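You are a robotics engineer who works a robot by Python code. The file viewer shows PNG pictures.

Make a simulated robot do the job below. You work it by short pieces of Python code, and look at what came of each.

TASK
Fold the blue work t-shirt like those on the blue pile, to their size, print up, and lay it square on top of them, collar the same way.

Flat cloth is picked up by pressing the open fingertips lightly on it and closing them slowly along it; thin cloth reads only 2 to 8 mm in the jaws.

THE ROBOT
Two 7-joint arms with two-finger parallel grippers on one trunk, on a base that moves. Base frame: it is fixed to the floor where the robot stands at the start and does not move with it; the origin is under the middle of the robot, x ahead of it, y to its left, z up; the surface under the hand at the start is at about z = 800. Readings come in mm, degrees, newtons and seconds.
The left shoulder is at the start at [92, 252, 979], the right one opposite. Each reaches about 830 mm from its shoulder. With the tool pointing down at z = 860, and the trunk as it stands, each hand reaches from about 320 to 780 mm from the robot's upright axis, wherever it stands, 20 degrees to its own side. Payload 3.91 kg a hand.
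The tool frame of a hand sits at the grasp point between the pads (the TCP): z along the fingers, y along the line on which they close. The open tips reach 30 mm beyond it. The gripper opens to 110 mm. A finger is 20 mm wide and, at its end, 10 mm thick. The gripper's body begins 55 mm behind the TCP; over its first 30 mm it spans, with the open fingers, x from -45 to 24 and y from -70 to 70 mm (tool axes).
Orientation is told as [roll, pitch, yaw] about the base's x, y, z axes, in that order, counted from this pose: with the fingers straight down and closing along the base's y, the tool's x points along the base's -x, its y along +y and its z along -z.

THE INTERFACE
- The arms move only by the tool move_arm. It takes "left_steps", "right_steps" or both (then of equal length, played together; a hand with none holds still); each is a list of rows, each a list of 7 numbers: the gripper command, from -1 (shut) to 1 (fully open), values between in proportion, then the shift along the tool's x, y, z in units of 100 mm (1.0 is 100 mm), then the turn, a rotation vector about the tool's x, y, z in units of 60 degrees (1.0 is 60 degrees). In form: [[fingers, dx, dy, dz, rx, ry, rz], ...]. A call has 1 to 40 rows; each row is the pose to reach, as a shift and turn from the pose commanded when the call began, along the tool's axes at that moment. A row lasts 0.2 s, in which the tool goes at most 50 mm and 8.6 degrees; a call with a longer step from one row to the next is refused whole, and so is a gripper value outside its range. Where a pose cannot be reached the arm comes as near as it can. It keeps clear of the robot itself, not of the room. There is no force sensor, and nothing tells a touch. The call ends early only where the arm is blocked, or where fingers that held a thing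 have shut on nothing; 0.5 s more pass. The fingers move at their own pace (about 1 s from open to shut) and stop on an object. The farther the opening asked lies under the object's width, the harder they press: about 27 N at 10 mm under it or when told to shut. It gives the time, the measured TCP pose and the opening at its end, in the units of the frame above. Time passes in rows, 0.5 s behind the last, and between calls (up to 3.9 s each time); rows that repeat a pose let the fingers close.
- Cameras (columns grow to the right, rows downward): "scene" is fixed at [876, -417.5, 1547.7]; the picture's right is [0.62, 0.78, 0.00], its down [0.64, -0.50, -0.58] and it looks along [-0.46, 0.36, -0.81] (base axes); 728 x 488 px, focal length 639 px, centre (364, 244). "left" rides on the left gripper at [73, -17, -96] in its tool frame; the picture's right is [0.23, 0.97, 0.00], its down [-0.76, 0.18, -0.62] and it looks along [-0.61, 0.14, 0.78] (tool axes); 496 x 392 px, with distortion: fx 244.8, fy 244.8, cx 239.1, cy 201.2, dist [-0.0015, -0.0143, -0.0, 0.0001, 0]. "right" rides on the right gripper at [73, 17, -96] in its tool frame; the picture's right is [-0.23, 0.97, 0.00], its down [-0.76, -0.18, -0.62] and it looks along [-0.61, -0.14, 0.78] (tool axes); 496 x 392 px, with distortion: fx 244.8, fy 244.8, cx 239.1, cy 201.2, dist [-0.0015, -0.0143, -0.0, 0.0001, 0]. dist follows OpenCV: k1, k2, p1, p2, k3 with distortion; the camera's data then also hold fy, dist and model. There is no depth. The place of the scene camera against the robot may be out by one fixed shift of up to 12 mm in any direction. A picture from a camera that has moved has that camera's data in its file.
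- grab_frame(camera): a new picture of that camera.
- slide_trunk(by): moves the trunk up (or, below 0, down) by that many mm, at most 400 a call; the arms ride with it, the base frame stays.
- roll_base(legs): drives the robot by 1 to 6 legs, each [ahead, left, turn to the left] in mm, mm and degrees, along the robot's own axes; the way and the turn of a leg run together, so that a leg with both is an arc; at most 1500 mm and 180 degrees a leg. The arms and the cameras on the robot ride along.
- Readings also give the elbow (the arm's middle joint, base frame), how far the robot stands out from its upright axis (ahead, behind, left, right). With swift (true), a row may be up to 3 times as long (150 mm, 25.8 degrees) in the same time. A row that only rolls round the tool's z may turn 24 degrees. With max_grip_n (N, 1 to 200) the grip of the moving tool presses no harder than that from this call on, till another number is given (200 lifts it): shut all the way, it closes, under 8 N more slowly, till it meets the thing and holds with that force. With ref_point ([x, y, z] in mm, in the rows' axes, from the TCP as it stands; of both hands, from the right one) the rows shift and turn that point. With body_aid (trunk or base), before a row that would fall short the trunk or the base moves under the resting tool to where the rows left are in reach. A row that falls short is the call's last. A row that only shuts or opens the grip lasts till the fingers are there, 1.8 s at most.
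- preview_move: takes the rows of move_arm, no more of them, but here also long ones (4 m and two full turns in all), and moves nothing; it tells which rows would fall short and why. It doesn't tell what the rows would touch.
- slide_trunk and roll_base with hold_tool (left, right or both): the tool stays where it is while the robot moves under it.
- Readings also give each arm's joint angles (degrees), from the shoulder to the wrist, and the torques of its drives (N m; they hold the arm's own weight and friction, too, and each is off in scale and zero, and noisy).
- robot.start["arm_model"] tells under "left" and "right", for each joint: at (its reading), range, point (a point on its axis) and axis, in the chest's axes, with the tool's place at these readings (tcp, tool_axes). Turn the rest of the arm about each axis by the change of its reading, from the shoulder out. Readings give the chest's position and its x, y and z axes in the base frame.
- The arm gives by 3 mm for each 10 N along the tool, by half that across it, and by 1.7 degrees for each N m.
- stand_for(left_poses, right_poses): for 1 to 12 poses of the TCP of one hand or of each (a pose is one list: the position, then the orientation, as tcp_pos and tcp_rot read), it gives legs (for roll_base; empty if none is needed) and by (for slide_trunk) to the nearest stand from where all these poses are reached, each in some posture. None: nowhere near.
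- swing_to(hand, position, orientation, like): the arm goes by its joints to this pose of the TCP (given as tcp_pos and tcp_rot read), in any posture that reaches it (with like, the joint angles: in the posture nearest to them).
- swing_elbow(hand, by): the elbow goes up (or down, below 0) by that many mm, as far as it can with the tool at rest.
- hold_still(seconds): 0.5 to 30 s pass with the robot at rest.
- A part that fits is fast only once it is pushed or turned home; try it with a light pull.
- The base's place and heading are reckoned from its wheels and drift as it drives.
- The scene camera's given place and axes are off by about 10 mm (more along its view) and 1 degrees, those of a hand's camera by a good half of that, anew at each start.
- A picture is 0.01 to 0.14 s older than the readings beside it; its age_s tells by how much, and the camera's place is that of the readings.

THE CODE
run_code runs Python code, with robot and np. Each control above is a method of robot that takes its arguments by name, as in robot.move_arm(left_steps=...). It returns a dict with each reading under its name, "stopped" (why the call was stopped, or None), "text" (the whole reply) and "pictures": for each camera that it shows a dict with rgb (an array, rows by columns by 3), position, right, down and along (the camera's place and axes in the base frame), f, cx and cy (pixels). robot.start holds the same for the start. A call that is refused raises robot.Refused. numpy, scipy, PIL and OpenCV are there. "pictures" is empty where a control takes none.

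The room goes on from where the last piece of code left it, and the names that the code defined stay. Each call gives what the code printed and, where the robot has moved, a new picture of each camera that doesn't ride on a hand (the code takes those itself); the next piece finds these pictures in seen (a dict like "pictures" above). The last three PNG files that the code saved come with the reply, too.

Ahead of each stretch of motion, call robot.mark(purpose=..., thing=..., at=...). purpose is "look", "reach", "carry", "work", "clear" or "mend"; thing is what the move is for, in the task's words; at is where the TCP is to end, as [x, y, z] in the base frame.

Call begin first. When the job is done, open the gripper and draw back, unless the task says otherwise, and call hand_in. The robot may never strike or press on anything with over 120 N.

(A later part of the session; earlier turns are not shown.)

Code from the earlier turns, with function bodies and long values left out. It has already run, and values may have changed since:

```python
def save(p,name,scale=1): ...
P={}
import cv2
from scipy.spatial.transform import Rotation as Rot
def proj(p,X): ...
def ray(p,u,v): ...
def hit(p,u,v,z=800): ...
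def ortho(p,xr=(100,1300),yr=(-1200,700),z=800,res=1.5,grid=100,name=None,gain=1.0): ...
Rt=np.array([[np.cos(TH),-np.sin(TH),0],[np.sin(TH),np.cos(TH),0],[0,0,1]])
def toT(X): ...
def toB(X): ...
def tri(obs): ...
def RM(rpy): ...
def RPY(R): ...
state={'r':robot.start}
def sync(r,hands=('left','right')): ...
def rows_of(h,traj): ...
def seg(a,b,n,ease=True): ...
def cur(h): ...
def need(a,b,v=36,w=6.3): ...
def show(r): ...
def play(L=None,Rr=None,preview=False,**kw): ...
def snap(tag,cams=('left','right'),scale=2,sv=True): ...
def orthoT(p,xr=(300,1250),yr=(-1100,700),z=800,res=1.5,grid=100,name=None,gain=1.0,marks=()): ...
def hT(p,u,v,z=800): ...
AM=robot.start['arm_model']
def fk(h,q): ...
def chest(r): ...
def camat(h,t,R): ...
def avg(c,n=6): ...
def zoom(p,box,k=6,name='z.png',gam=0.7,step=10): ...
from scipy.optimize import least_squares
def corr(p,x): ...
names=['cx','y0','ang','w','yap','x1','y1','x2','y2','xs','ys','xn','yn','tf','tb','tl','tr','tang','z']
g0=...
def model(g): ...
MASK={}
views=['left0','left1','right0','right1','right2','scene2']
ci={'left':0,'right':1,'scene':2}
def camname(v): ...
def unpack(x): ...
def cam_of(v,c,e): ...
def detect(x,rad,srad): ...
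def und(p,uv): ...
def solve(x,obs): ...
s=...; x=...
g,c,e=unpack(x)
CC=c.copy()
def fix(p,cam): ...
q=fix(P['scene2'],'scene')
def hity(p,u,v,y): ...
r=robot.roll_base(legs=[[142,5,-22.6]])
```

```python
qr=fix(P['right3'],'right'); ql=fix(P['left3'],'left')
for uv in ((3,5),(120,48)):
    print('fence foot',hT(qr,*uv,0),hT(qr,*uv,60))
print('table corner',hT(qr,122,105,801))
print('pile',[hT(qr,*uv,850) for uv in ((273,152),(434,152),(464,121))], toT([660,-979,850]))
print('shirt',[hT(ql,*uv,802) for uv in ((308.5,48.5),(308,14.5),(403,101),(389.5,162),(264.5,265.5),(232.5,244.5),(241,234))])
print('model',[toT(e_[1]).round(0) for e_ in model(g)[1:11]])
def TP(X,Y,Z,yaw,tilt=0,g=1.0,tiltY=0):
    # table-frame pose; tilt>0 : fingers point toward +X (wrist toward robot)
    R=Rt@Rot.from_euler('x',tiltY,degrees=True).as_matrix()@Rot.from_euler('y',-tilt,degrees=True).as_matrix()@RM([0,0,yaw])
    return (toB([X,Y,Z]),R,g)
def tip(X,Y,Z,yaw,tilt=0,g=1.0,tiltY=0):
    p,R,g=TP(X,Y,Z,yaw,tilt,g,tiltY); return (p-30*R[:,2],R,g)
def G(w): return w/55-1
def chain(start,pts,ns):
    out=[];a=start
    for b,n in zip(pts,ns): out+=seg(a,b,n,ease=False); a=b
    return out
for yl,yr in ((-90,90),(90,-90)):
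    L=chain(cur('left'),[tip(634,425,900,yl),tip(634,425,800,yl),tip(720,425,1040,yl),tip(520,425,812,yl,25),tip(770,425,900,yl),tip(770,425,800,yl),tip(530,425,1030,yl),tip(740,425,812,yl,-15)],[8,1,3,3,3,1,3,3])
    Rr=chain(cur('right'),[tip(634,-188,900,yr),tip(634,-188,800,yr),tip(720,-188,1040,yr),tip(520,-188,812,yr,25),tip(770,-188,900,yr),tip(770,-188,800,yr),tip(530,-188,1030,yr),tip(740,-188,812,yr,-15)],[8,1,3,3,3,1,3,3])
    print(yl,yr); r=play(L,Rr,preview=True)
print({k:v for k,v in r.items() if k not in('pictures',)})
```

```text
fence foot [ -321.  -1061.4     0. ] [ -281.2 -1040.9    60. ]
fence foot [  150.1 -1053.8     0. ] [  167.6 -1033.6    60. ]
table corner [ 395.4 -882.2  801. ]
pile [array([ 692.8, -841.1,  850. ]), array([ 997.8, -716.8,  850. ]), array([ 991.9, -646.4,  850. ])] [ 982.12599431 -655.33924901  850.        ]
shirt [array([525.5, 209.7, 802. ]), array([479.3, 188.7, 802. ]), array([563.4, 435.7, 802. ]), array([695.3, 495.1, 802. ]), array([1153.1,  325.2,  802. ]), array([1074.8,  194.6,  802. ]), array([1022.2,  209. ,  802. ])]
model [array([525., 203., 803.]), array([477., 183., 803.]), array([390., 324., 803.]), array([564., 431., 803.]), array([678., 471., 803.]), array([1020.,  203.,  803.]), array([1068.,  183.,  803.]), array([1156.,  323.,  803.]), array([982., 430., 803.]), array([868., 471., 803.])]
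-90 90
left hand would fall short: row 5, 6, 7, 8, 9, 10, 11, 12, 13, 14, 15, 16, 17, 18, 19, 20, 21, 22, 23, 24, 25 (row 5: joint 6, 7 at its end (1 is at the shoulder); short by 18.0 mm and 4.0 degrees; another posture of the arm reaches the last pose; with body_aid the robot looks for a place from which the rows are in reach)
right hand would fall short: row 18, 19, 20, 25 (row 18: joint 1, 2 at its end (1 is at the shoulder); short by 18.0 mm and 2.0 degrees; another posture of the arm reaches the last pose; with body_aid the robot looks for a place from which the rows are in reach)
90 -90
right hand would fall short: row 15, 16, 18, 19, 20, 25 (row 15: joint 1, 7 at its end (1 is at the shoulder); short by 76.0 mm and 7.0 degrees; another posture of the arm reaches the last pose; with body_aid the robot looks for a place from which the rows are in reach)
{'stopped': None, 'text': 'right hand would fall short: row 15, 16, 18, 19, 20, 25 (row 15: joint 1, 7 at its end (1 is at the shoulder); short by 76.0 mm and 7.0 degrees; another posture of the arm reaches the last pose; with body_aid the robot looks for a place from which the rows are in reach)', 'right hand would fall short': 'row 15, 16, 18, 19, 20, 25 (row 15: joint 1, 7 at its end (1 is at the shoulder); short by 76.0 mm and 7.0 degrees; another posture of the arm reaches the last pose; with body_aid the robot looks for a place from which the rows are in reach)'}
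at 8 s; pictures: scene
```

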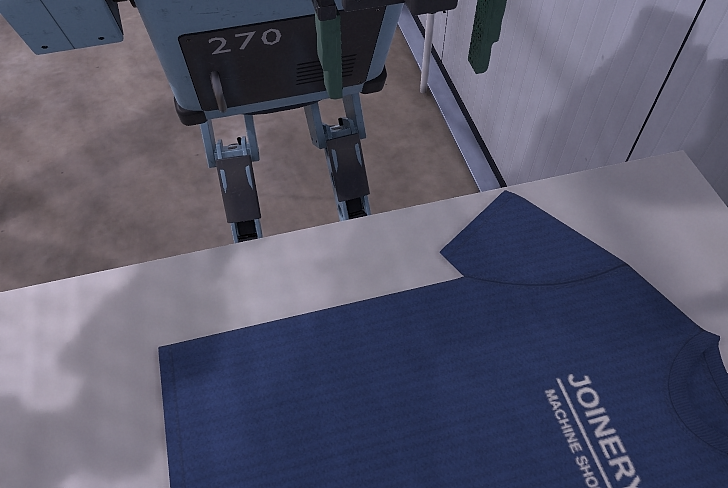

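```python
LO=np.array(AM['left']['range'])[:,0];HI=np.array(AM['left']['range'])[:,1]
def _prep(h):
    m=AM[h];A=np.array(m['axis']);A/=np.linalg.norm(A,axis=1)[:,None]
    K=np.array([[[0,-a[2],a[1]],[a[2],0,-a[0]],[-a[1],a[0],0]] for a in A])
    return A,K,K@K,np.array(m['point']),np.array(m['at']),np.array(m['tcp']),np.array(m['tool_axes']).T
PRE={h:_prep(h) for h in AM}
def fk(h,q):
    A,K,K2,Cc,at,tcp,TA=PRE[h];th=np.radians(np.asarray(q)-at);R=np.eye(3);t=np.zeros(3);pts=np.zeros((7,3));axs=np.zeros((7,3))
    for i in range(7):
        pts[i]=R@Cc[i]+t;axs[i]=R@A[i]
        Ri=np.eye(3)+np.sin(th[i])*K[i]+(1-np.cos(th[i]))*K2[i]
        t=R@(Cc[i]-Ri@Cc[i])+t;R=R@Ri
    return R@tcp+t,R@TA,pts,axs
def ik(h,pose,q,ch=None,it=60,cen=0.15):
    c,C=ch or chest(state['r']);pt=C.T@(pose[0]-c);Rg=C.T@pose[1];q=np.array(q,float)
    mid=(LO+HI)/2;hw=(HI-LO)/2
    for k in range(it):
        p,R,pts,ax=fk(h,q)
        er=np.concatenate([(pt-p)/200,Rot.from_matrix(Rg@R.T).as_rotvec()])
        J=np.vstack([np.cross(ax,p-pts).T/200,ax.T])
        u=(q-mid)/hw
        W=np.diag(1/(1+20*np.abs(u)**12))
        Jp=W@J.T@np.linalg.inv(J@W@J.T+1e-3*np.eye(6))
        dq=Jp@er
        if k<it-8: dq+=(np.eye(7)-np.linalg.pinv(J)@J)@(-cen*u**5)
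        dq*=min(1,0.3/np.abs(dq).max())
        q=np.clip(q+np.degrees(dq),LO,HI)
    p,R,pts,ax=fk(h,q)
    err=np.linalg.norm(pt-p)+200*Rot.from_matrix(Rg@R.T).magnitude()
    return q,err,toT(c+C@pts[3])
def sols(h,pose,n=25,ch=None):
    rng=np.random.default_rng(0);S=[]
    for i in range(n):
        q,er,el=ik(h,pose,LO+(HI-LO)*(0.1+0.8*rng.random(7)),ch,it=120,cen=0.4)
        if er<2 and not any(np.abs(q-s_[0]).max()<25 for s_ in S): S.append((q,el))
    return S
def track(h,poses,q,ch=None,verbose=True):
    a=poses[0];worst=0
    for b in poses:
        for pz in seg(a,b,4,ease=False): q,er,el=ik(h,pz,q,ch,it=20,cen=0.3); worst=max(worst,er)
        a=b
        if verbose: print('   ',q.round(0),'err',round(er,1),'elbow',el.round(0),'margin',np.minimum(q-LO,HI-q).min().round(0))
    return q,worst
def seq(Y,yw): return [tip(634,Y,800,yw),tip(720,Y,1040,yw),tip(520,Y,812,yw,25),tip(770,Y,800,yw),tip(530,Y,1030,yw),tip(740,Y,812,yw,-15)]
for h,Y in (('left',425),('right',-188)):
    for yw in (-90,90):
        for q,el in sols(h,tip(634,Y,800,yw)):
            print(h,yw,q.round(0),el.round(0)); track(h,seq(Y,yw),q)
```

```text
111.   87. -129.] err 0.0 elbow [ 515.  253. 1046.] margin 12.0
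    [ 106.  -23.   59.  120.   84.  115. -172.] err 94.7 elbow [ 513.  183. 1107.] margin 0.0
    [ 106.   -5.   93.   36.   85.   92. -122.] err 0.0 elbow [ 526.  289. 1083.] margin 18.0
left 90 [123. -23. 122.  95. -95. -60.  20.] [ 515.  182. 1169.]
    [123. -23. 122.  95. -95. -60.  20.] err 0.1 elbow [ 515.  182. 1169.] margin 0.0
    [ 132.  -20.   97.   72. -105.  -94.   38.] err 0.0 elbow [ 509.  201. 1232.] margin 3.0
    [130. -19. 134. 135. -46. -67. -40.] err 0.0 elbow [ 516.  202. 1205.] margin 4.0
    [105. -12.  94.  52. -86. -79.  49.] err 0.0 elbow [ 524.  249. 1082.] margin 11.0
    [ 169.  -23.  131.  119. -130.  -61.   22.] err 2.0 elbow [ 405.  179. 1385.] margin 0.0
    [105.  -5.  92.  36. -94. -92.  58.] err 0.0 elbow [ 526.  289. 1082.] margin 18.0
left 90 [-41. 131.  32.  95. -75.  50. -58.] [ 415.  530. 1211.]
    [-41. 131.  32.  95. -75.  50. -58.] err 0.0 elbow [ 415.  530. 1211.] margin 16.0
    [-29. 138.  49.  72. -61.  84. -72.] err 0.0 elbow [ 420.  496. 1278.] margin 9.0
    [  -6.   85.    4.  135. -134.   58.  -35.] err 0.0 elbow [ 205.  617. 1108.] margin 9.0
    [100.  37. -81.  52. -99.  81. -77.] err 0.0 elbow [ 468.  466. 1072.] margin 34.0
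    [127.  77. -82. 119. -79. 104. -47.] err 0.0 elbow [ 293.  604. 1168.] margin 11.0
    [107.  29. -96.  36. -84.  92. -84.] err 0.0 elbow [ 496.  426. 1092.] margin 23.0
left 90 [ 91.  61. -77.  95.  77. -81. 123.] [ 364.  565. 1072.]
    [ 91.  61. -78.  95.  77. -81. 123.] err 0.0 elbow [ 364.  565. 1072.] margin 34.0
    [ 130.   48.  -92.   72.   96. -100.  113.] err 0.0 elbow [ 431.  517. 1201.] margin 15.0
    [ 76.  90. -80. 135.  45. -54. 149.] err 0.0 elbow [ 218.  618. 1131.] margin 9.0
    [ 97.  37. -73.  52.  75. -84. 103.] err 0.0 elbow [ 466.  464. 1059.] margin 31.0
    [ 126.   77.  -82.  119.  101. -105.  133.] err 0.0 elbow [ 293.  604. 1167.] margin 10.0
    [104.  29. -89.  36.  90. -94.  96.] err 0.0 elbow [ 494.  426. 1085.] margin 21.0
left 90 [  77.  -23.   58.   96.  -55. -105.   32.] [454. 182. 958.]
    [  77.  -23.   58.   96.  -55. -105.   32.] err 0.0 elbow [454. 182. 958.] margin 0.0
    [127. -21.  88.  72. -98. -99.  37.] err 0.0 elbow [ 514.  200. 1209.] margin 2.0
    [  32.   -8.   36.  135.    6. -115.   55.] err 1.0 elbow [256. 256. 817.] margin 0.0
    [ 86.  32. -46.  52.  54. -94.  98.] err 0.0 elbow [ 462.  444. 1017.] margin 21.0
    [ 125.   77.  -81.  119.  101. -105.  133.] err 0.0 elbow [ 293.  604. 1166.] margin 10.0
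    [104.  29. -89.  36.  90. -94.  96.] err 0.0 elbow [ 494.  426. 1085.] margin 21.0
left 90 [-42. 130.  35.  96. 103. -52. 123.] [ 412.  533. 1206.]
    [-42. 130.  35.  96. 103. -52. 123.] err 0.0 elbow [ 412.  533. 1206.] margin 17.0
    [-32. 136.  55.  72. 115. -87. 109.] err 0.0 elbow [ 421.  502. 1266.] margin 11.0
    [-14.  89.  11. 135.  45. -55. 148.] err 0.0 elbow [ 214.  618. 1124.] margin 9.0
    [-62. 146.  54.  52. 115. -65. 101.] err 0.0 elbow [ 486.  453. 1139.] margin 1.0
    [  7. 114.  25. 119. 112. -83. 126.] err 0.0 elbow [ 267.  584. 1277.] margin 25.0
    [-66. 147.  65.  38. 111. -86.  95.] err 58.6 elbow [ 489.  447. 1122.] margin 0.0
right -90 [ 103.   45.  -94.  102. -102.   79.  -31.] [ 456. -431. 1086.]
    [ 103.   45.  -94.  102. -102.   79.  -31.] err 0.0 elbow [ 456. -431. 1086.] margin 36.0
    [133.  35. -97.  80. -77.  95. -45.] err 0.0 elbow [ 484. -384. 1225.] margin 20.0
    [  92.   60.  -97.  143. -145.   83.   -0.] err 0.0 elbow [ 383. -489. 1062.] margin 1.0
    [105.  27. -93.  62. -95.  79. -54.] err 0.0 elbow [ 510. -341. 1084.] margin 36.0
    [133.  55. -89. 126. -73.  96. -17.] err 0.0 elbow [ 414. -471. 1209.] margin 18.0
    [108.  22. -98.  50. -81.  90. -61.] err 0.0 elbow [ 522. -310. 1096.] margin 25.0
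right -90 [-50. 143.  49. 102. -85.  56. -29.] [ 484. -396. 1191.]
    [-50. 143.  49. 102. -85.  56. -29.] err 0.0 elbow [ 484. -396. 1191.] margin 4.0
    [-37. 147.  66.  80. -66.  86. -48.] err 0.2 elbow [ 474. -374. 1269.] margin 0.0
    [ -49.  134.   38.  143. -145.   66.   25.] err 0.0 elbow [ 451. -440. 1188.] margin 1.0
    [-66. 147.  72.  63. -84.  71. -53.] err 86.3 elbow [ 501. -373. 1126.] margin 0.0
    [-16. 131.  54. 126. -63.  76. -25.] err 0.0 elbow [ 380. -451. 1310.] margin 16.0
    [-66. 147.  74.  55. -75.  85. -60.] err 133.1 elbow [ 501. -372. 1126.] margin 0.0
right -90 [ 92.  45. -79. 102.  72. -87. 147.] [ 444. -430. 1044.]
    [ 92.  45. -79. 102.  72. -87. 147.] err 0.0 elbow [ 444. -430. 1044.] margin 25.0
    [131.  36. -94.  80. 101. -97. 135.] err 0.0 elbow [ 486. -384. 1219.] margin 18.0
    [ 46.  51. -46. 143.  28. -98. 155.] err 0.0 elbow [ 304. -461.  937.] margin 1.0
    [ 94.  26. -70.  62.  68. -89. 124.] err 0.0 elbow [ 499. -335. 1037.] margin 26.0
    [137.  55. -93. 126. 108. -94. 163.] err 0.0 elbow [ 411. -471. 1220.] margin 9.0
    [106.  22. -93.  50.  94. -92. 119.] err 0.0 elbow [ 520. -311. 1086.] margin 23.0
right -90 [-51. 143.  49. 102.  94. -56. 151.] [ 484. -398. 1189.]
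    [-51. 143.  49. 102.  94. -56. 151.] err 0.0 elbow [ 484. -398. 1189.] margin 4.0
    [-37. 147.  66.  80. 114. -86. 132.] err 0.1 elbow [ 474. -374. 1269.] margin 0.0
    [-66. 123.  67. 143.  36. -79. 172.] err 113.6 elbow [ 410. -482. 1126.] margin 0.0
    [-66. 147.  72.  64.  96. -71. 127.] err 86.5 elbow [ 501. -373. 1126.] margin 0.0
    [-11. 134.  48. 126. 119. -72. 153.] err 0.0 elbow [ 372. -440. 1331.] margin 13.0
    [-66. 147.  74.  55. 105. -85. 120.] err 133.3 elbow [ 501. -372. 1126.] margin 0.0
right 90 [ 99.  45. -89. 102.  76. -82. -31.] [ 452. -432. 1072.]
    [ 99.  45. -89. 102.  76. -82. -31.] err 0.0 elbow [ 452. -432. 1072.] margin 33.0
    [130.  36. -93.  80. 100. -97. -44.] err 0.0 elbow [ 486. -385. 1215.] margin 18.0
    [ 88.  60. -93. 143.  34. -84.  -2.] err 0.0 elbow [ 378. -490. 1053.] margin 1.0
    [101.  27. -85.  62.  79. -82. -54.] err 0.0 elbow [ 506. -341. 1067.] margin 33.0
    [132.  55. -87. 126. 106. -97. -17.] err 0.0 elbow [ 416. -471. 1204.] margin 18.0
    [105.  22. -92.  50.  94. -92. -61.] err 0.0 elbow [ 520. -311. 1085.] margin 23.0
right 90 [-50. 144.  47. 102. -84.  55. 151.] [ 485. -394. 1195.]
    [-50. 144.  47. 102. -84.  55. 151.] err 0.0 elbow [ 485. -394. 1195.] margin 3.0
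    [-37. 147.  66.  80. -66.  86. 132.] err 0.4 elbow [ 474. -374. 1269.] margin 0.0
    [ -66.  123.   67.  143. -144.   79.  172.] err 113.6 elbow [ 410. -482. 1126.] margin 0.0
    [-66. 147.  72.  64. -84.  71. 127.] err 86.4 elbow [ 501. -373. 1126.] margin 0.0
    [ -7. 137.  43. 126. -58.  68. 151.] err 0.0 elbow [ 365. -430. 1349.] margin 10.0
    [-66. 147.  74.  55. -75.  85. 120.] err 133.2 elbow [ 501. -372. 1126.] margin 0.0
right 90 [  98.   45.  -87.  102. -105.   83.  148.] [ 450. -432. 1066.]
    [  98.   45.  -87.  102. -105.   83.  148.] err 0.0 elbow [ 450. -432. 1066.] margin 24.0
    [134.  35. -99.  80. -76.  94. 135.] err 0.0 elbow [ 483. -383. 1230.] margin 21.0
    [  54.   55.  -55.  143. -150.   95.  161.] err 0.0 elbow [ 322. -474.  964.] margin 1.0
    [ 102.   27.  -87.   62. -100.   81.  126.] err 0.0 elbow [ 507. -341. 1071.] margin 34.0
    [138.  55. -95. 126. -72.  93. 162.] err 0.0 elbow [ 409. -471. 1225.] margin 10.0
    [ 108.   22. -100.   50.  -80.   89.  119.] err 0.0 elbow [ 523. -309. 1098.] margin 26.0
right 90 [-51. 143.  50. 102.  94. -57. -29.] [ 483. -399. 1187.]
    [-51. 143.  50. 102.  94. -57. -29.] err 0.0 elbow [ 483. -399. 1187.] margin 4.0
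    [-38. 147.  68.  80. 113. -87. -47.] err 0.0 elbow [ 475. -375. 1264.] margin 0.0
    [-47. 136.  37. 143.  34. -65.  26.] err 0.0 elbow [ 454. -436. 1193.] margin 1.0
    [-66. 147.  72.  64.  96. -71. -53.] err 86.6 elbow [ 501. -373. 1126.] margin 0.0
    [-19. 130.  58. 126. 115. -79. -23.] err 0.0 elbow [ 384. -456. 1298.] margin 17.0
    [-66. 147.  74.  55. 105. -85. -60.] err 133.3 elbow [ 501. -372. 1126.] margin 0.0
at 8 s; pictures: none, as the robot has not moved
```

```python
hovR=tip(634,-188,960,90)
qg,er,el=ik('right',hovR,[120,38,-92,85,90,-92,-40],cen=0.05)
print(qg.round(0),er,el)
q0=np.array(state['r']['right_joint angles']);c_,C_=chest(state['r'])
for t in np.linspace(0,1,9):
    p,R,pts,_=fk('right',q0+(qg-q0)*t); print(toT(c_+C_@p).round(0),toT(C_@R[:,2]).round(2),'elbow',toT(c_+C_@pts[3]).round(0))
```

```text
[122.  47. -91. 106.  94. -92. -30.] 1.8471757616348346e-13 [ 454.98733353 -439.13519535 1168.77882527]
[ 558. -703. 1171.] [ 0.06 -0.07 -1.  ] elbow [ 313. -504. 1283.]
[ 500. -726. 1114.] [ 0.03  0.01 -1.  ] elbow [ 263. -530. 1253.]
[ 480. -710. 1036.] [ 0.01  0.13 -0.99] elbow [ 235. -546. 1207.]
[ 499. -657.  962.] [-0.02  0.26 -0.97] elbow [ 235. -552. 1155.]
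[ 545. -571.  914.] [-0.06  0.34 -0.94] elbow [ 261. -547. 1111.]
[ 596. -466.  902.] [-0.1   0.36 -0.93] elbow [ 307. -532. 1086.]
[ 633. -356.  921.] [-0.13  0.31 -0.94] elbow [ 363. -508. 1087.]
[ 644. -259.  955.] [-0.1   0.18 -0.98] elbow [ 416. -476. 1116.]
[ 634. -188.  990.] [ 0. -0. -1.] elbow [ 455. -439. 1169.]
at 8 s; pictures: none, as the robot has not moved
```

```python
hovR=tip(634,-188,1050,90)
qg,er,el=ik('right',hovR,[140,42,-95,95,105,-97,-35],cen=0.05)
print(qg.round(0),er,el)
zs=[toT(c_+C_@fk('right',q0+(qg-q0)*t)[0]).round(0) for t in np.linspace(0,1,9)];print(zs)
if min(z[2] for z in zs)>950:
    robot.mark(purpose="reach",thing="blue work t-shirt, hem at the near fold line",at=list(tip(634,-188,801,90)[0]))
    r=robot.swing_to(hand='right',position=list(hovR[0]),orientation=list(RPY(hovR[1])),like=list(qg))
    sync(r,['right']);show(r);snap(4,('right',))
```

```text
[134.  45. -92. 102. 105. -97. -32.] 1.8064357527073012e-13 [ 450.55103962 -431.60749504 1222.65801192]
[array([ 558., -703., 1171.]), array([ 500., -723., 1120.]), array([ 483., -704., 1048.]), array([ 509., -647.,  984.]), array([ 562., -558.,  951.]), array([ 615., -451.,  956.]), array([ 647., -343.,  992.]), array([ 652., -251., 1038.]), array([ 634., -188., 1080.])]
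t 13.7 stopped None
left T [ 568.4   89.8 1232.3] B [560.0, -132.6, 1232.3] [-0.3, 0.1, -21.5] w 110.0 elbT [ 496.  354. 1280.] q [138.4, 16.2, -69.9, 88.0, -66.9, 115.2, -98.9]
right T [ 634.6 -187.7 1079.8] B [515.9, -414.5, 1079.8] [0.1, 0.1, 67.6] w 110.0 elbT [ 450. -430. 1226.] q [134.8, 45.1, -93.6, 102.1, 105.1, -96.8, -31.7]
base [142.2, -24.9, -21.5] out [560.0, 290.0, 390.0, 540.0] chest [181.7, -39.2, 1154.1] trunk [-408.0, 106.0]
at 14 s; pictures: scene, right4.png
```

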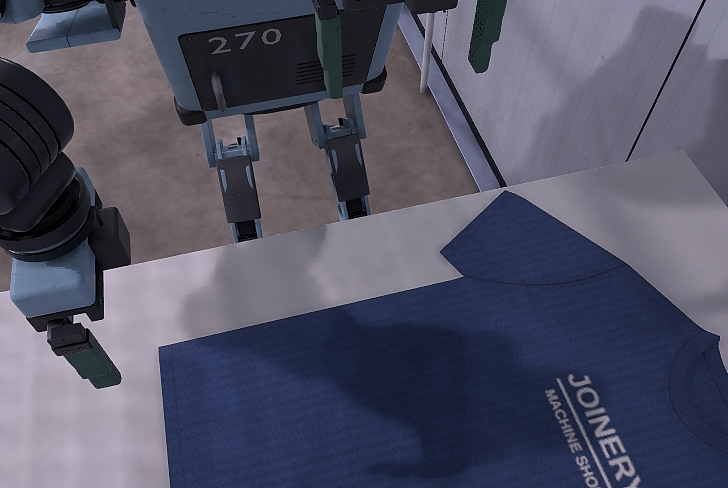

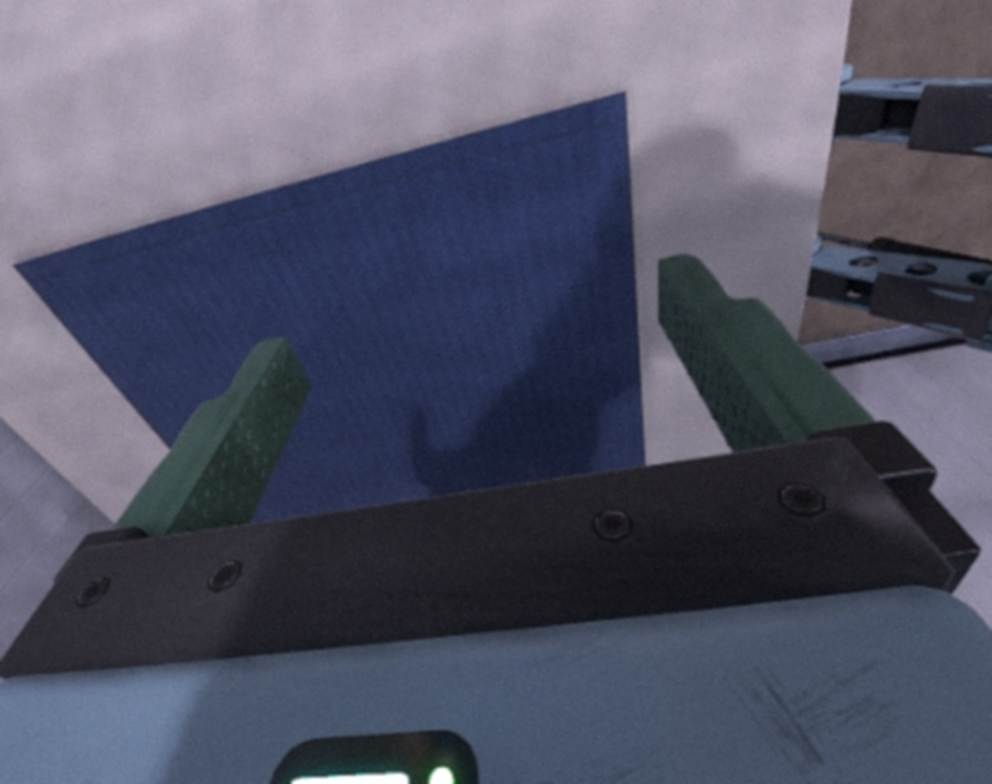

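```python
qr=fix(P['right4'],'right')
print(hT(qr,312.3,45.8,802),hT(qr,7,132.5,802))
gl=tip(634,425,870,90,g=G(62));gr=tip(634,-183,870,90,g=G(62))
n=max(need(cur('left'),gl),need(cur('right'),gr));print(n)
L=seg(cur('left'),gl,n);Rr=seg(cur('right'),gr,n)
r=play(L,Rr,preview=True)
if 'every row' in r['text']:
    robot.mark(purpose="reach",thing="blue work t-shirt, near fold line at shoulder and hem",at=list(tip(634,425,801,90)[0]))
    r=play(L,Rr); snap(5)
    print(r['left_joint torques'],r['right_joint torques'])
```

```text
[ 535.4 -201.1  802. ] [1034.3 -196.5  802. ]
15
every row is in reach
t 17.2 stopped None
left T [634.1 425.2 900. ] B [748.0, 152.8, 900.0] [0.1, -0.2, 67.6] w 63.6 elbT [ 370.  571. 1151.] q [119.9, 63.2, -104.9, 98.8, -90.1, 78.8, -55.5]
right T [ 633.7 -183.4  900.4] B [516.7, -410.1, 900.4] [0.0, 0.0, 67.8] w 63.6 elbT [ 461. -433. 1147.] q [117.4, 45.5, -101.5, 105.7, 88.1, -79.6, -29.1]
base [142.3, -24.9, -21.5] out [550.0, 290.0, 610.0, 540.0] chest [181.2, -39.0, 1154.8] trunk [-408.0, 106.0]
[15.3, -0.95, 8.0, 0.25, -0.15, 0.03, 0.02] [16.91, -0.95, 9.05, -0.39, 0.07, -0.02, -0.04]
at 17 s; pictures: scene, left5.png, right5.png
```

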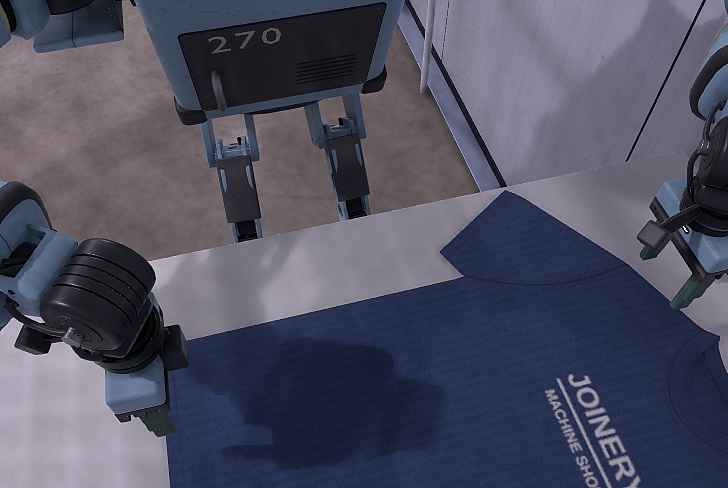

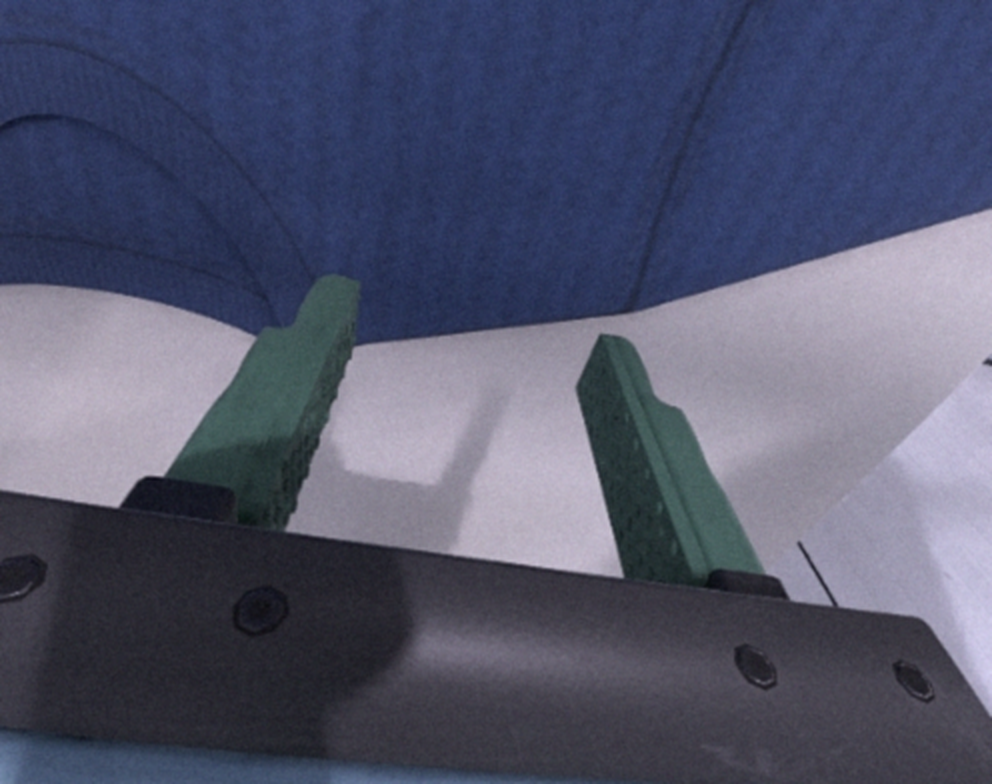

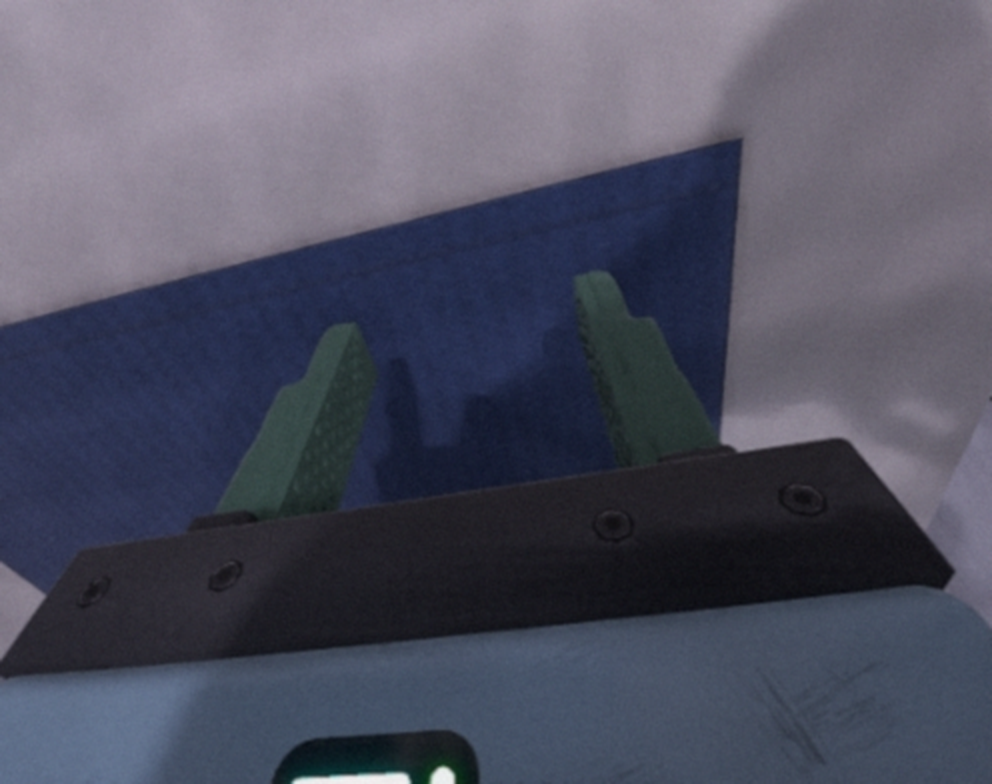

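```python
def vplane(p,uvs):
    o=toT(p['position']);d=np.mean([toT(ray(p,*uv))[:2]/np.linalg.norm(ray(p,*uv)[:2]) for uv in uvs],0);return o[:2],d
o1,d1=vplane(fix(P['scene2'],'scene'),[(627,161),(703,0)])
for v,uvs in (('left0',[(362,76),(495,157)]),('left1',[(348,70),(495,158)])):
    o2,d2=vplane(fix(P[v],'left'),uvs);t=np.linalg.solve(np.array([d1,-d2]).T,o2-o1);print('wall seam',o1+t[0]*d1)
ql=fix(P['left5'],'left');qr=fix(P['right5'],'right')
print('L shoulder pt',hT(ql,316,156,803),'edge',hT(ql,180,172,803),hT(ql,495,104,803),'neck low',hT(ql,10,141.5,803))
print('R hem corner',hT(qr,371,68.7,803),hT(qr,0,163,803),hT(qr,361,205,803))
print(tri([(qr,(371,68.7)),(fix(P['right4'],'right'),(312.3,45.8))]))
orthoT(ql,xr=(450,850),yr=(280,600),z=803,res=0.5,grid=50,name='a.png',gain=1.6)
orthoT(qr,xr=(450,850),yr=(-300,0),z=803,res=0.5,grid=50,name='b.png',gain=1.6)
zoom(P['left5'],(130,120,360,230),5,'c.png')
```

```text
wall seam [211.81220863 704.09186985]
wall seam [211.68456478 704.22021337]
L shoulder pt [561.7 437.7 803. ] edge [672.6 479.4 803. ] [447.4 365.5 803. ] neck low [811.2 480.7 803. ]
R hem corner [ 532.8 -200.8  803. ] [ 870.6 -198.1  803. ] [531.  -66.3 803. ]
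(array([ 420.41797869, -392.41295467,  814.37763627]), [0.5506237209418651, 0.5506237209419642])
at 17 s; pictures: a.png, b.png, c.png
```

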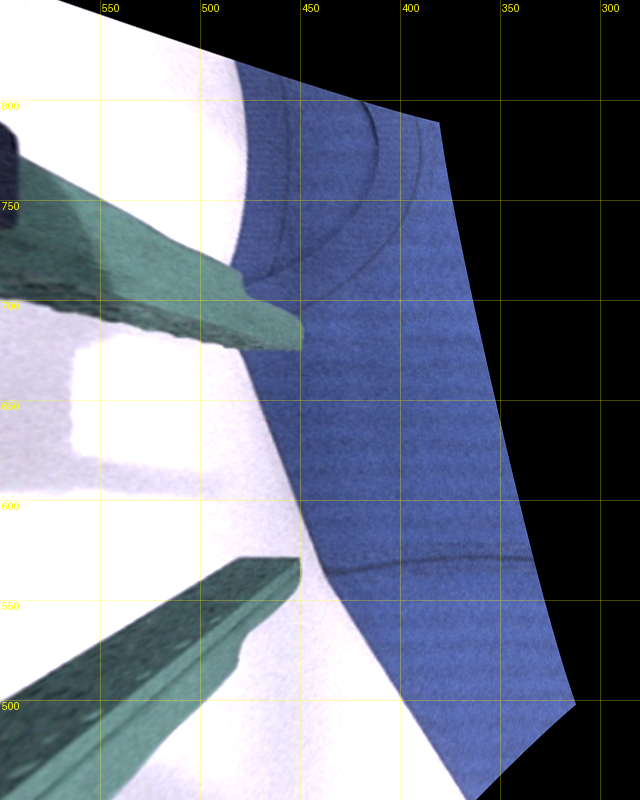

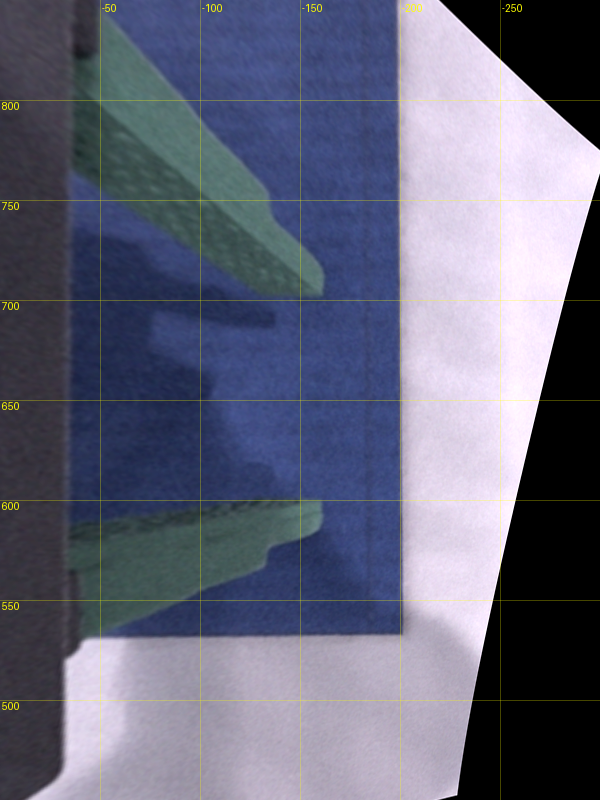

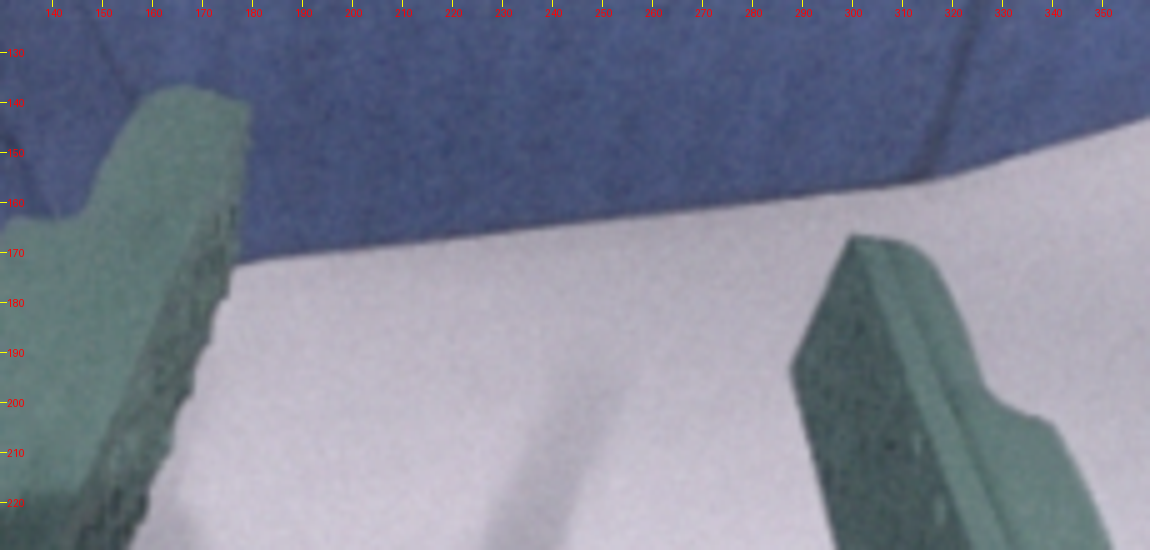

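```python
def toolcam(h,cc=None):
    q=camat(h,np.zeros(3),np.eye(3)); return corr(q,cc) if cc is not None else q
for h in ('left','right'):
    for w in (110,63.6):
        pts=np.array([[sx*10,sy*w/2,30] for sy in(-1,1) for sx in (1,-1)])
        print(h,w,proj(toolcam(h),pts)[0].round(1).tolist(),'| corr',proj(toolcam(h,CC[ci[h]]),pts)[0].round(1).tolist())
zoom(P['right5'],(130,120,360,230),5,'a.png')
zoom(P['right2'],(110,110,360,220),5,'b.png')
zoom(P['left2'],(100,110,370,220),5,'c.png')
```

```text
left 110 [[142.6, 132.4], [143.0, 164.0], [330.3, 172.1], [316.4, 197.7]] | corr [[133.7, 133.3], [134.9, 166.8], [333.5, 174.8], [318.6, 201.4]]
left 63.6 [[185.7, 141.5], [182.6, 171.7], [294.1, 164.5], [282.7, 191.1]] | corr [[179.9, 142.9], [177.1, 174.7], [295.3, 166.8], [283.2, 194.7]]
right 110 [[146.3, 171.4], [160.4, 197.2], [335.4, 131.5], [335.0, 163.4]] | corr [[156.6, 164.7], [169.2, 189.6], [334.9, 126.3], [334.7, 156.9]]
right 63.6 [[182.7, 163.7], [194.3, 190.6], [291.9, 140.6], [295.1, 171.1]] | corr [[191.0, 157.3], [201.4, 183.2], [294.0, 135.1], [297.0, 164.3]]
at 17 s; pictures: a.png, b.png, c.png
```

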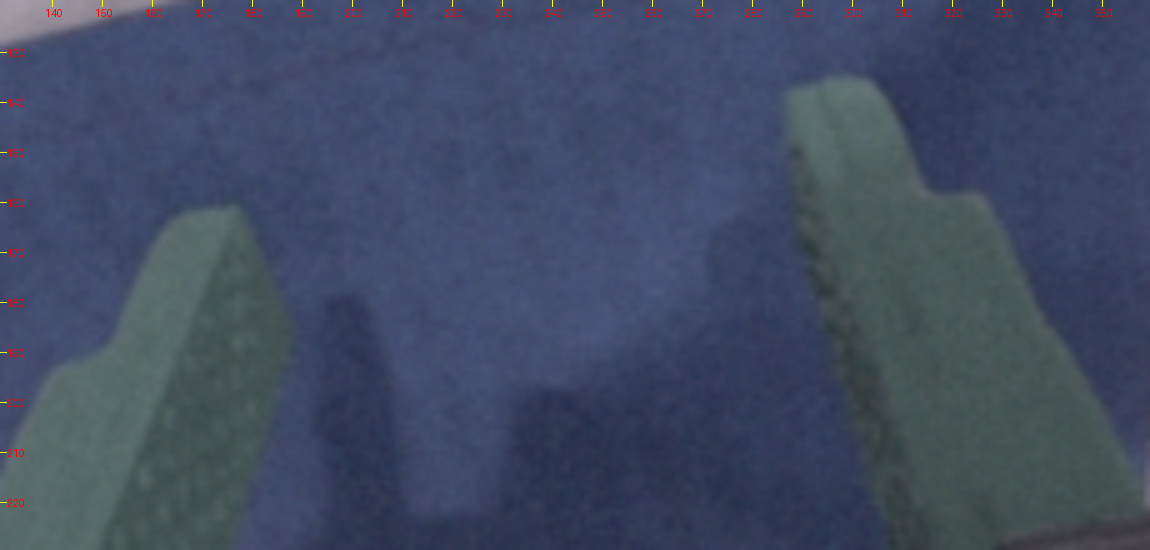

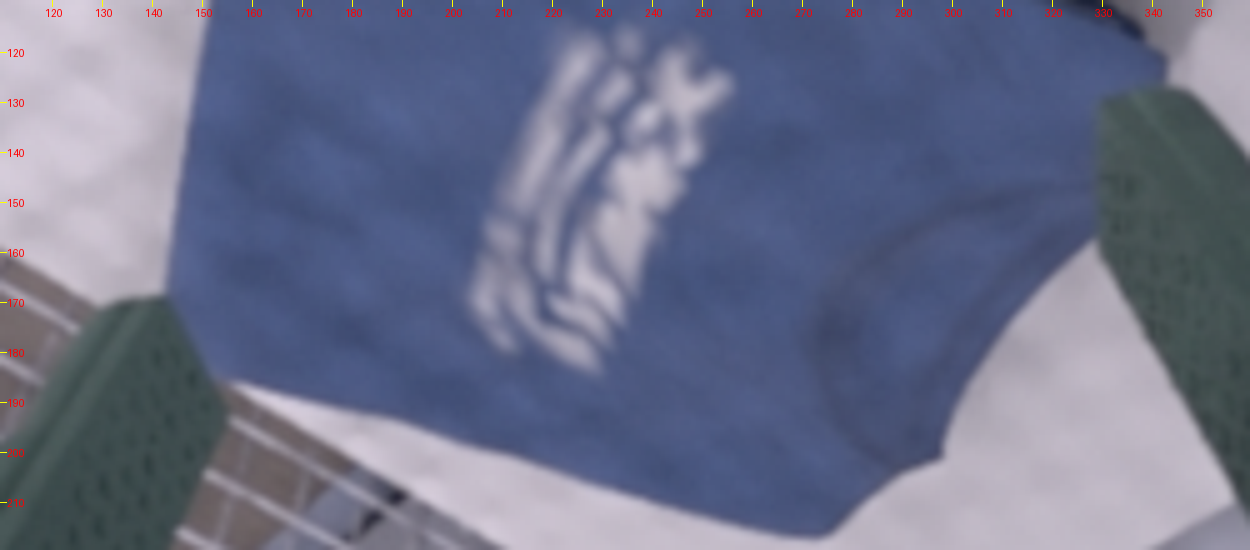

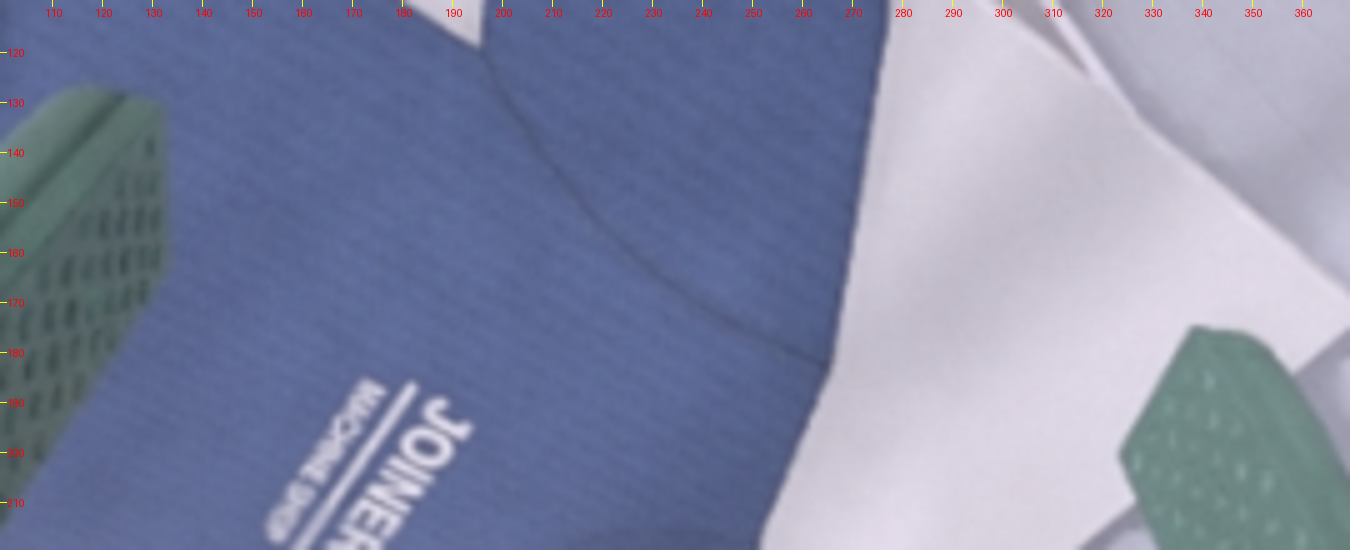

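```python
FT={'left':[((10,-55),(132.5,130)),((-10,-55),(133,164)),((10,55),(338,174.5)),((-10,55),(323,200.5)),((10,-31.8),(179.5,140.5)),((10,31.8),(299.7,166.5)),((-10,31.8),(287.5,193))],
'right':[((10,-55),(143,168.5)),((-10,-55),(155,193)),((10,55),(329.5,129)),((-10,55),(329,159)),((10,-31.8),(177,160.5)),((-10,-31.8),(188.5,187)),((10,31.8),(286.5,137.5))]}
views=['left0','left1','right0','right1','right2','scene2','left3','right3','right4','left5','right5']
moved=views[6:]
NV=len(views);NN=len(names)
def unpack(x): return dict(zip(names,x[:NN])),x[NN:NN+18].reshape(3,6),x[NN+18:].reshape(-1,6)
def cam_of(v,c,e):
    q=corr(P[v],c[ci[camname(v)]]+e[views.index(v)])
    if v in moved:
        o=e[NV]; Rz=Rot.from_euler('z',o[0],degrees=True).as_matrix(); c0=np.array([142,-25,0.])
        q['position']=c0+Rz@(q['position']-c0)+[o[1],o[2],0]
        for k in ('right','down','along'): q[k]=Rz@q[k]
    return q
for h,poly in (('left',[(55,255),(120,180),(152,135),(184,135),(182,200),(150,270),(305,290),(283,195),(298,162),(320,165),(348,205),(390,295)]),('right',[(100,262),(135,190),(160,158),(182,156),(193,190),(175,260),(303,236),(283,170),(283,132),(310,130),(333,158),(368,225)])):
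    m=MASK[h].copy();cv2.fillPoly(m,[np.array(poly,np.int32)],0);MASK[h]=m
def solve(x,obs):
    O={v:(np.array([o[1] for o in obs if o[0]==v]),np.array([und(P[v],o[2]) for o in obs if o[0]==v])) for v in views}
    def res(x):
        g,c,e=unpack(x);E=np.array(model(g));out=[]
        for v in views:
            k,d=O[v]
            if len(k)==0: continue
            q=cam_of(v,c,e);M=np.array([q['right'],q['down'],q['along']])
            n=np.cross(E[k,0]-q['position'],E[k,1]-q['position'])@M.T
            out.append((n*d).sum(1)/np.linalg.norm(n[:,:2],axis=1)*q['f']/0.5)
        for h in FT:
            out.append(((proj(toolcam(h,c[ci[h]]),np.array([[*a,30] for a,b in FT[h]]))[0]-np.array([b for a,b in FT[h]]))/0.7).ravel())
        out+=[(c/np.array([[.5]*3+[4]*3]*2+[[1]*3+[12]*3])).ravel(),(e[:NV]/np.array([.25]*3+[2.5]*3)).ravel(),e[NV]/[1,10,10,1,1,1],[(g['z']-800)/15,(g['xn']-95)/.3,(g['xs']-208)/3]]
        return np.concatenate(out)
    return least_squares(res,x,loss='soft_l1',f_scale=1.5,max_nfev=40)
x=np.concatenate([x[:NN+18+36],np.zeros(6*6)]);x[-6:-3]=[-0.7,-3,-6]
for rad,srad in((10,4),(5,4),(3,4)):
    obs=detect(x,rad,srad); s=solve(x,obs); x=s.x
    print(len(obs),np.sqrt(np.mean(s.fun**2)))
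g,c,e=unpack(x); print({k:float(round(v,1)) for k,v in g.items()}); print(c.round(2));print(e.round(1))
print(np.sqrt(np.diag(np.linalg.pinv(s.jac.T@s.jac)))[:NN].round(1))
CC=c.copy()
ql=fix(P['left5'],'left');qr=fix(P['right5'],'right')
for z in (798,803,808):
    print(z,'L shoulder pt',hT(ql,316,156,z),'edge',hT(ql,180,172,z),'R hem corner',hT(qr,371,68.7,z))
for v in ('left5','right5','right4'): print(v,toT(cam_of(v,c,e)['position']-fix(P[v],camname(v))['position']).round(1))
q=cam_of('right2',c,e)
X,er=tri([(cam_of(v,c,e),uv) for v,uv in [('right1',(26.3,214)),('right2',(298.3,201.3)),('right3',(464,121))]]);print(X,er)
X,er=tri([(cam_of(v,c,e),uv) for v,uv in [('right1',(18,153)),('right2',(256,126.5)),('right3',(409,31))]]);print(X,er)
for z in (845,855):
    print(z,{n:hit(q,*uv,z).round(0)[:2] for n,uv in dict(l1=(176,50.5),l2=(280,92),l3=(342,120),b1=(164,57),b2=(143,167),r1=(156,186),r2=(270,217),n=(298.3,201.3),sh=(276,216.5)).items()})
```

```text
403 1.5668668305550595
446 0.7288072786055557
451 0.5831890499618985
{'cx': 774.8, 'y0': -205.1, 'ang': 0.2, 'w': 246.6, 'yap': 413.8, 'x1': 294.4, 'y1': 393.3, 'x2': 381.7, 'y2': 533.0, 'xs': 209.5, 'ys': 639.8, 'xn': 95.0, 'yn': 681.5, 'tf': 387.2, 'tb': 1168.7, 'tl': 626.3, 'tr': -889.2, 'tang': 0.3, 'z': 797.5}
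[[-0.36  0.43 -0.05 -0.98 -3.27 12.67]
 [ 0.08 -0.08 -0.2   3.41  2.28 -0.77]
 [ 0.91 -0.84 -0.94  5.    1.95 18.17]]
[[-0.1 -0.1  0.1  2.1 -0.3  0.2]
 [-0.   0.1 -0.   1.2 -2.   3.8]
 [-0.1 -0.1 -0.  -1.   2.6 -0.8]
 [-0.1 -0.   0.  -1.6  2.1 -0.7]
 [ 0.  -0.1 -0.1 -0.9  0.4 -0.5]
 [ 0.  -0.  -0.1  0.2  0.1  0.6]
 [ 0.1  0.1 -0.1  5.8 -1.9  2.5]
 [ 0.1 -0.1 -0.  -1.  -0.7 -0.8]
 [ 0.1  0.   0.1 -1.2  0.5 -0.9]
 [-0.   0.2  0.   1.3 -0.6 -3.3]
 [ 0.  -0.   0.1 -2.2 -0.6 -0.3]
 [-0.5 -1.7 -1.7  0.   0.   0. ]]
[2.3 2.1 0.2 1.2 1.9 1.4 1.8 1.8 2.4 2.  3.1 0.3 3.1 1.5 4.  3.5 3.9 0.2
 2.1]
798 L shoulder pt [561.  441.4 798. ] edge [672.7 484.  798. ] R hem corner [ 528.5 -198.5  798. ]
803 L shoulder pt [563.4 439.2 803. ] edge [672.1 480.6 803. ] R hem corner [ 530.7 -199.9  803. ]
808 L shoulder pt [565.7 436.9 808. ] edge [671.5 477.2 808. ] R hem corner [ 532.8 -201.2  808. ]
left5 [ 1.2 -9.5  2.2]
right5 [-1.4 -7.6 -0.1]
right4 [-2.4 -6.9  1. ]
[ 670.65853098 -982.13835032  837.31195212] [2.1126352539694753, 0.8153353798530458, 1.4138995332122906]
[ 492.70571584 -841.70191613  845.33635827] [1.4397999706800664, 0.6822920571334149, 1.2166620402393216]
845 {'l1': array([ 331., -777.]), 'l2': array([ 504., -772.]), 'l3': array([ 632., -774.]), 'b1': array([ 317., -792.]), 'b2': array([  314., -1009.]), 'r1': array([  347., -1051.]), 'r2': array([  628., -1050.]), 'n': array([ 666., -977.]), 'sh': array([  642., -1043.])}
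855 {'l1': array([ 333., -774.]), 'l2': array([ 501., -770.]), 'l3': array([ 626., -771.]), 'b1': array([ 318., -789.]), 'b2': array([  315., -1001.]), 'r1': array([  348., -1042.]), 'r2': array([  622., -1041.]), 'n': array([ 659., -970.]), 'sh': array([  635., -1034.])}
at 17 s; pictures: none, as the robot has not moved
```

```python
def force(h,r,r0):
    c,C=chest(r);p,R,pts,ax=fk(h,r[h+'_joint angles'])
    J=(C@np.cross(ax,p+30*R[:,2]-pts).T)/1000
    dt=np.array(r[h+'_joint torques'])-np.array(r0[h+'_joint torques'])
    F=-np.linalg.lstsq(J.T,dt,rcond=None)[0]
    return toT(F).round(1),dt.round(2)
def go(gl,gr,n=None,ease=True,v=36,**kw):
    if n is None: n=max(need(cur(h),g_,v) for h,g_ in (('left',gl),('right',gr)) if g_ is not None)
    return play(seg(cur('left'),gl,n,ease) if gl is not None else None,seg(cur('right'),gr,n,ease) if gr is not None else None,**kw)
PL=(631,432);PR=(636.5,-174)
r0=go(tip(*PL,807,90,g=G(62)),tip(*PR,807,90,g=G(62)),3)
r=go(tip(*PL,799,90,g=G(62)),tip(*PR,799,90,g=G(62)),2)
for h in ('left','right'): print(h,force(h,r,r0))
snap(6)
```

```text
t 18.3 stopped None
left T [631.1 432.2 837.2] B [747.9, 160.4, 837.2] [0.1, -0.3, 67.4] w 63.6 elbT [ 373.  568. 1128.] q [113.7, 62.2, -107.0, 96.2, -93.5, 71.4, -56.3]
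right T [ 636.3 -173.3  837.3] B [522.9, -401.8, 837.3] [0.1, -0.1, 67.7] w 63.6 elbT [ 472. -418. 1120.] q [112.6, 42.2, -105.6, 102.0, 83.6, -73.0, -28.2]
base [142.3, -24.9, -21.5] out [550.0, 290.0, 610.0, 530.0] chest [181.7, -39.6, 1153.2] trunk [-408.0, 106.0]
t 19.3 stopped None
left T [631.  432.5 831.3] B [747.9, 160.7, 831.3] [-0.2, -0.1, 67.4] w 60.8 elbT [ 375.  568. 1125.] q [112.8, 62.1, -106.9, 95.8, -93.8, 70.4, -56.5]
right T [ 636.9 -173.9  831. ] B [523.3, -402.6, 831.0] [-0.1, -0.2, 67.8] w 60.0 elbT [ 473. -417. 1117.] q [111.8, 42.0, -105.7, 101.4, 82.9, -72.3, -28.4]
base [142.2, -24.9, -21.5] out [550.0, 290.0, 600.0, 530.0] chest [181.1, -39.4, 1153.3] trunk [-408.0, 106.0]
left (array([ 1.3, -0. ,  1.8]), array([-0.76,  0.01, -1.64,  0.25,  0.08,  0.22, -0.02]))
right (array([-0.8, -0.2,  4.3]), array([-1.31, -0.28, -1.49, -0.5 ,  0.09,  0.02,  0.04]))
at 19 s; pictures: scene, left6.png, right6.png
```

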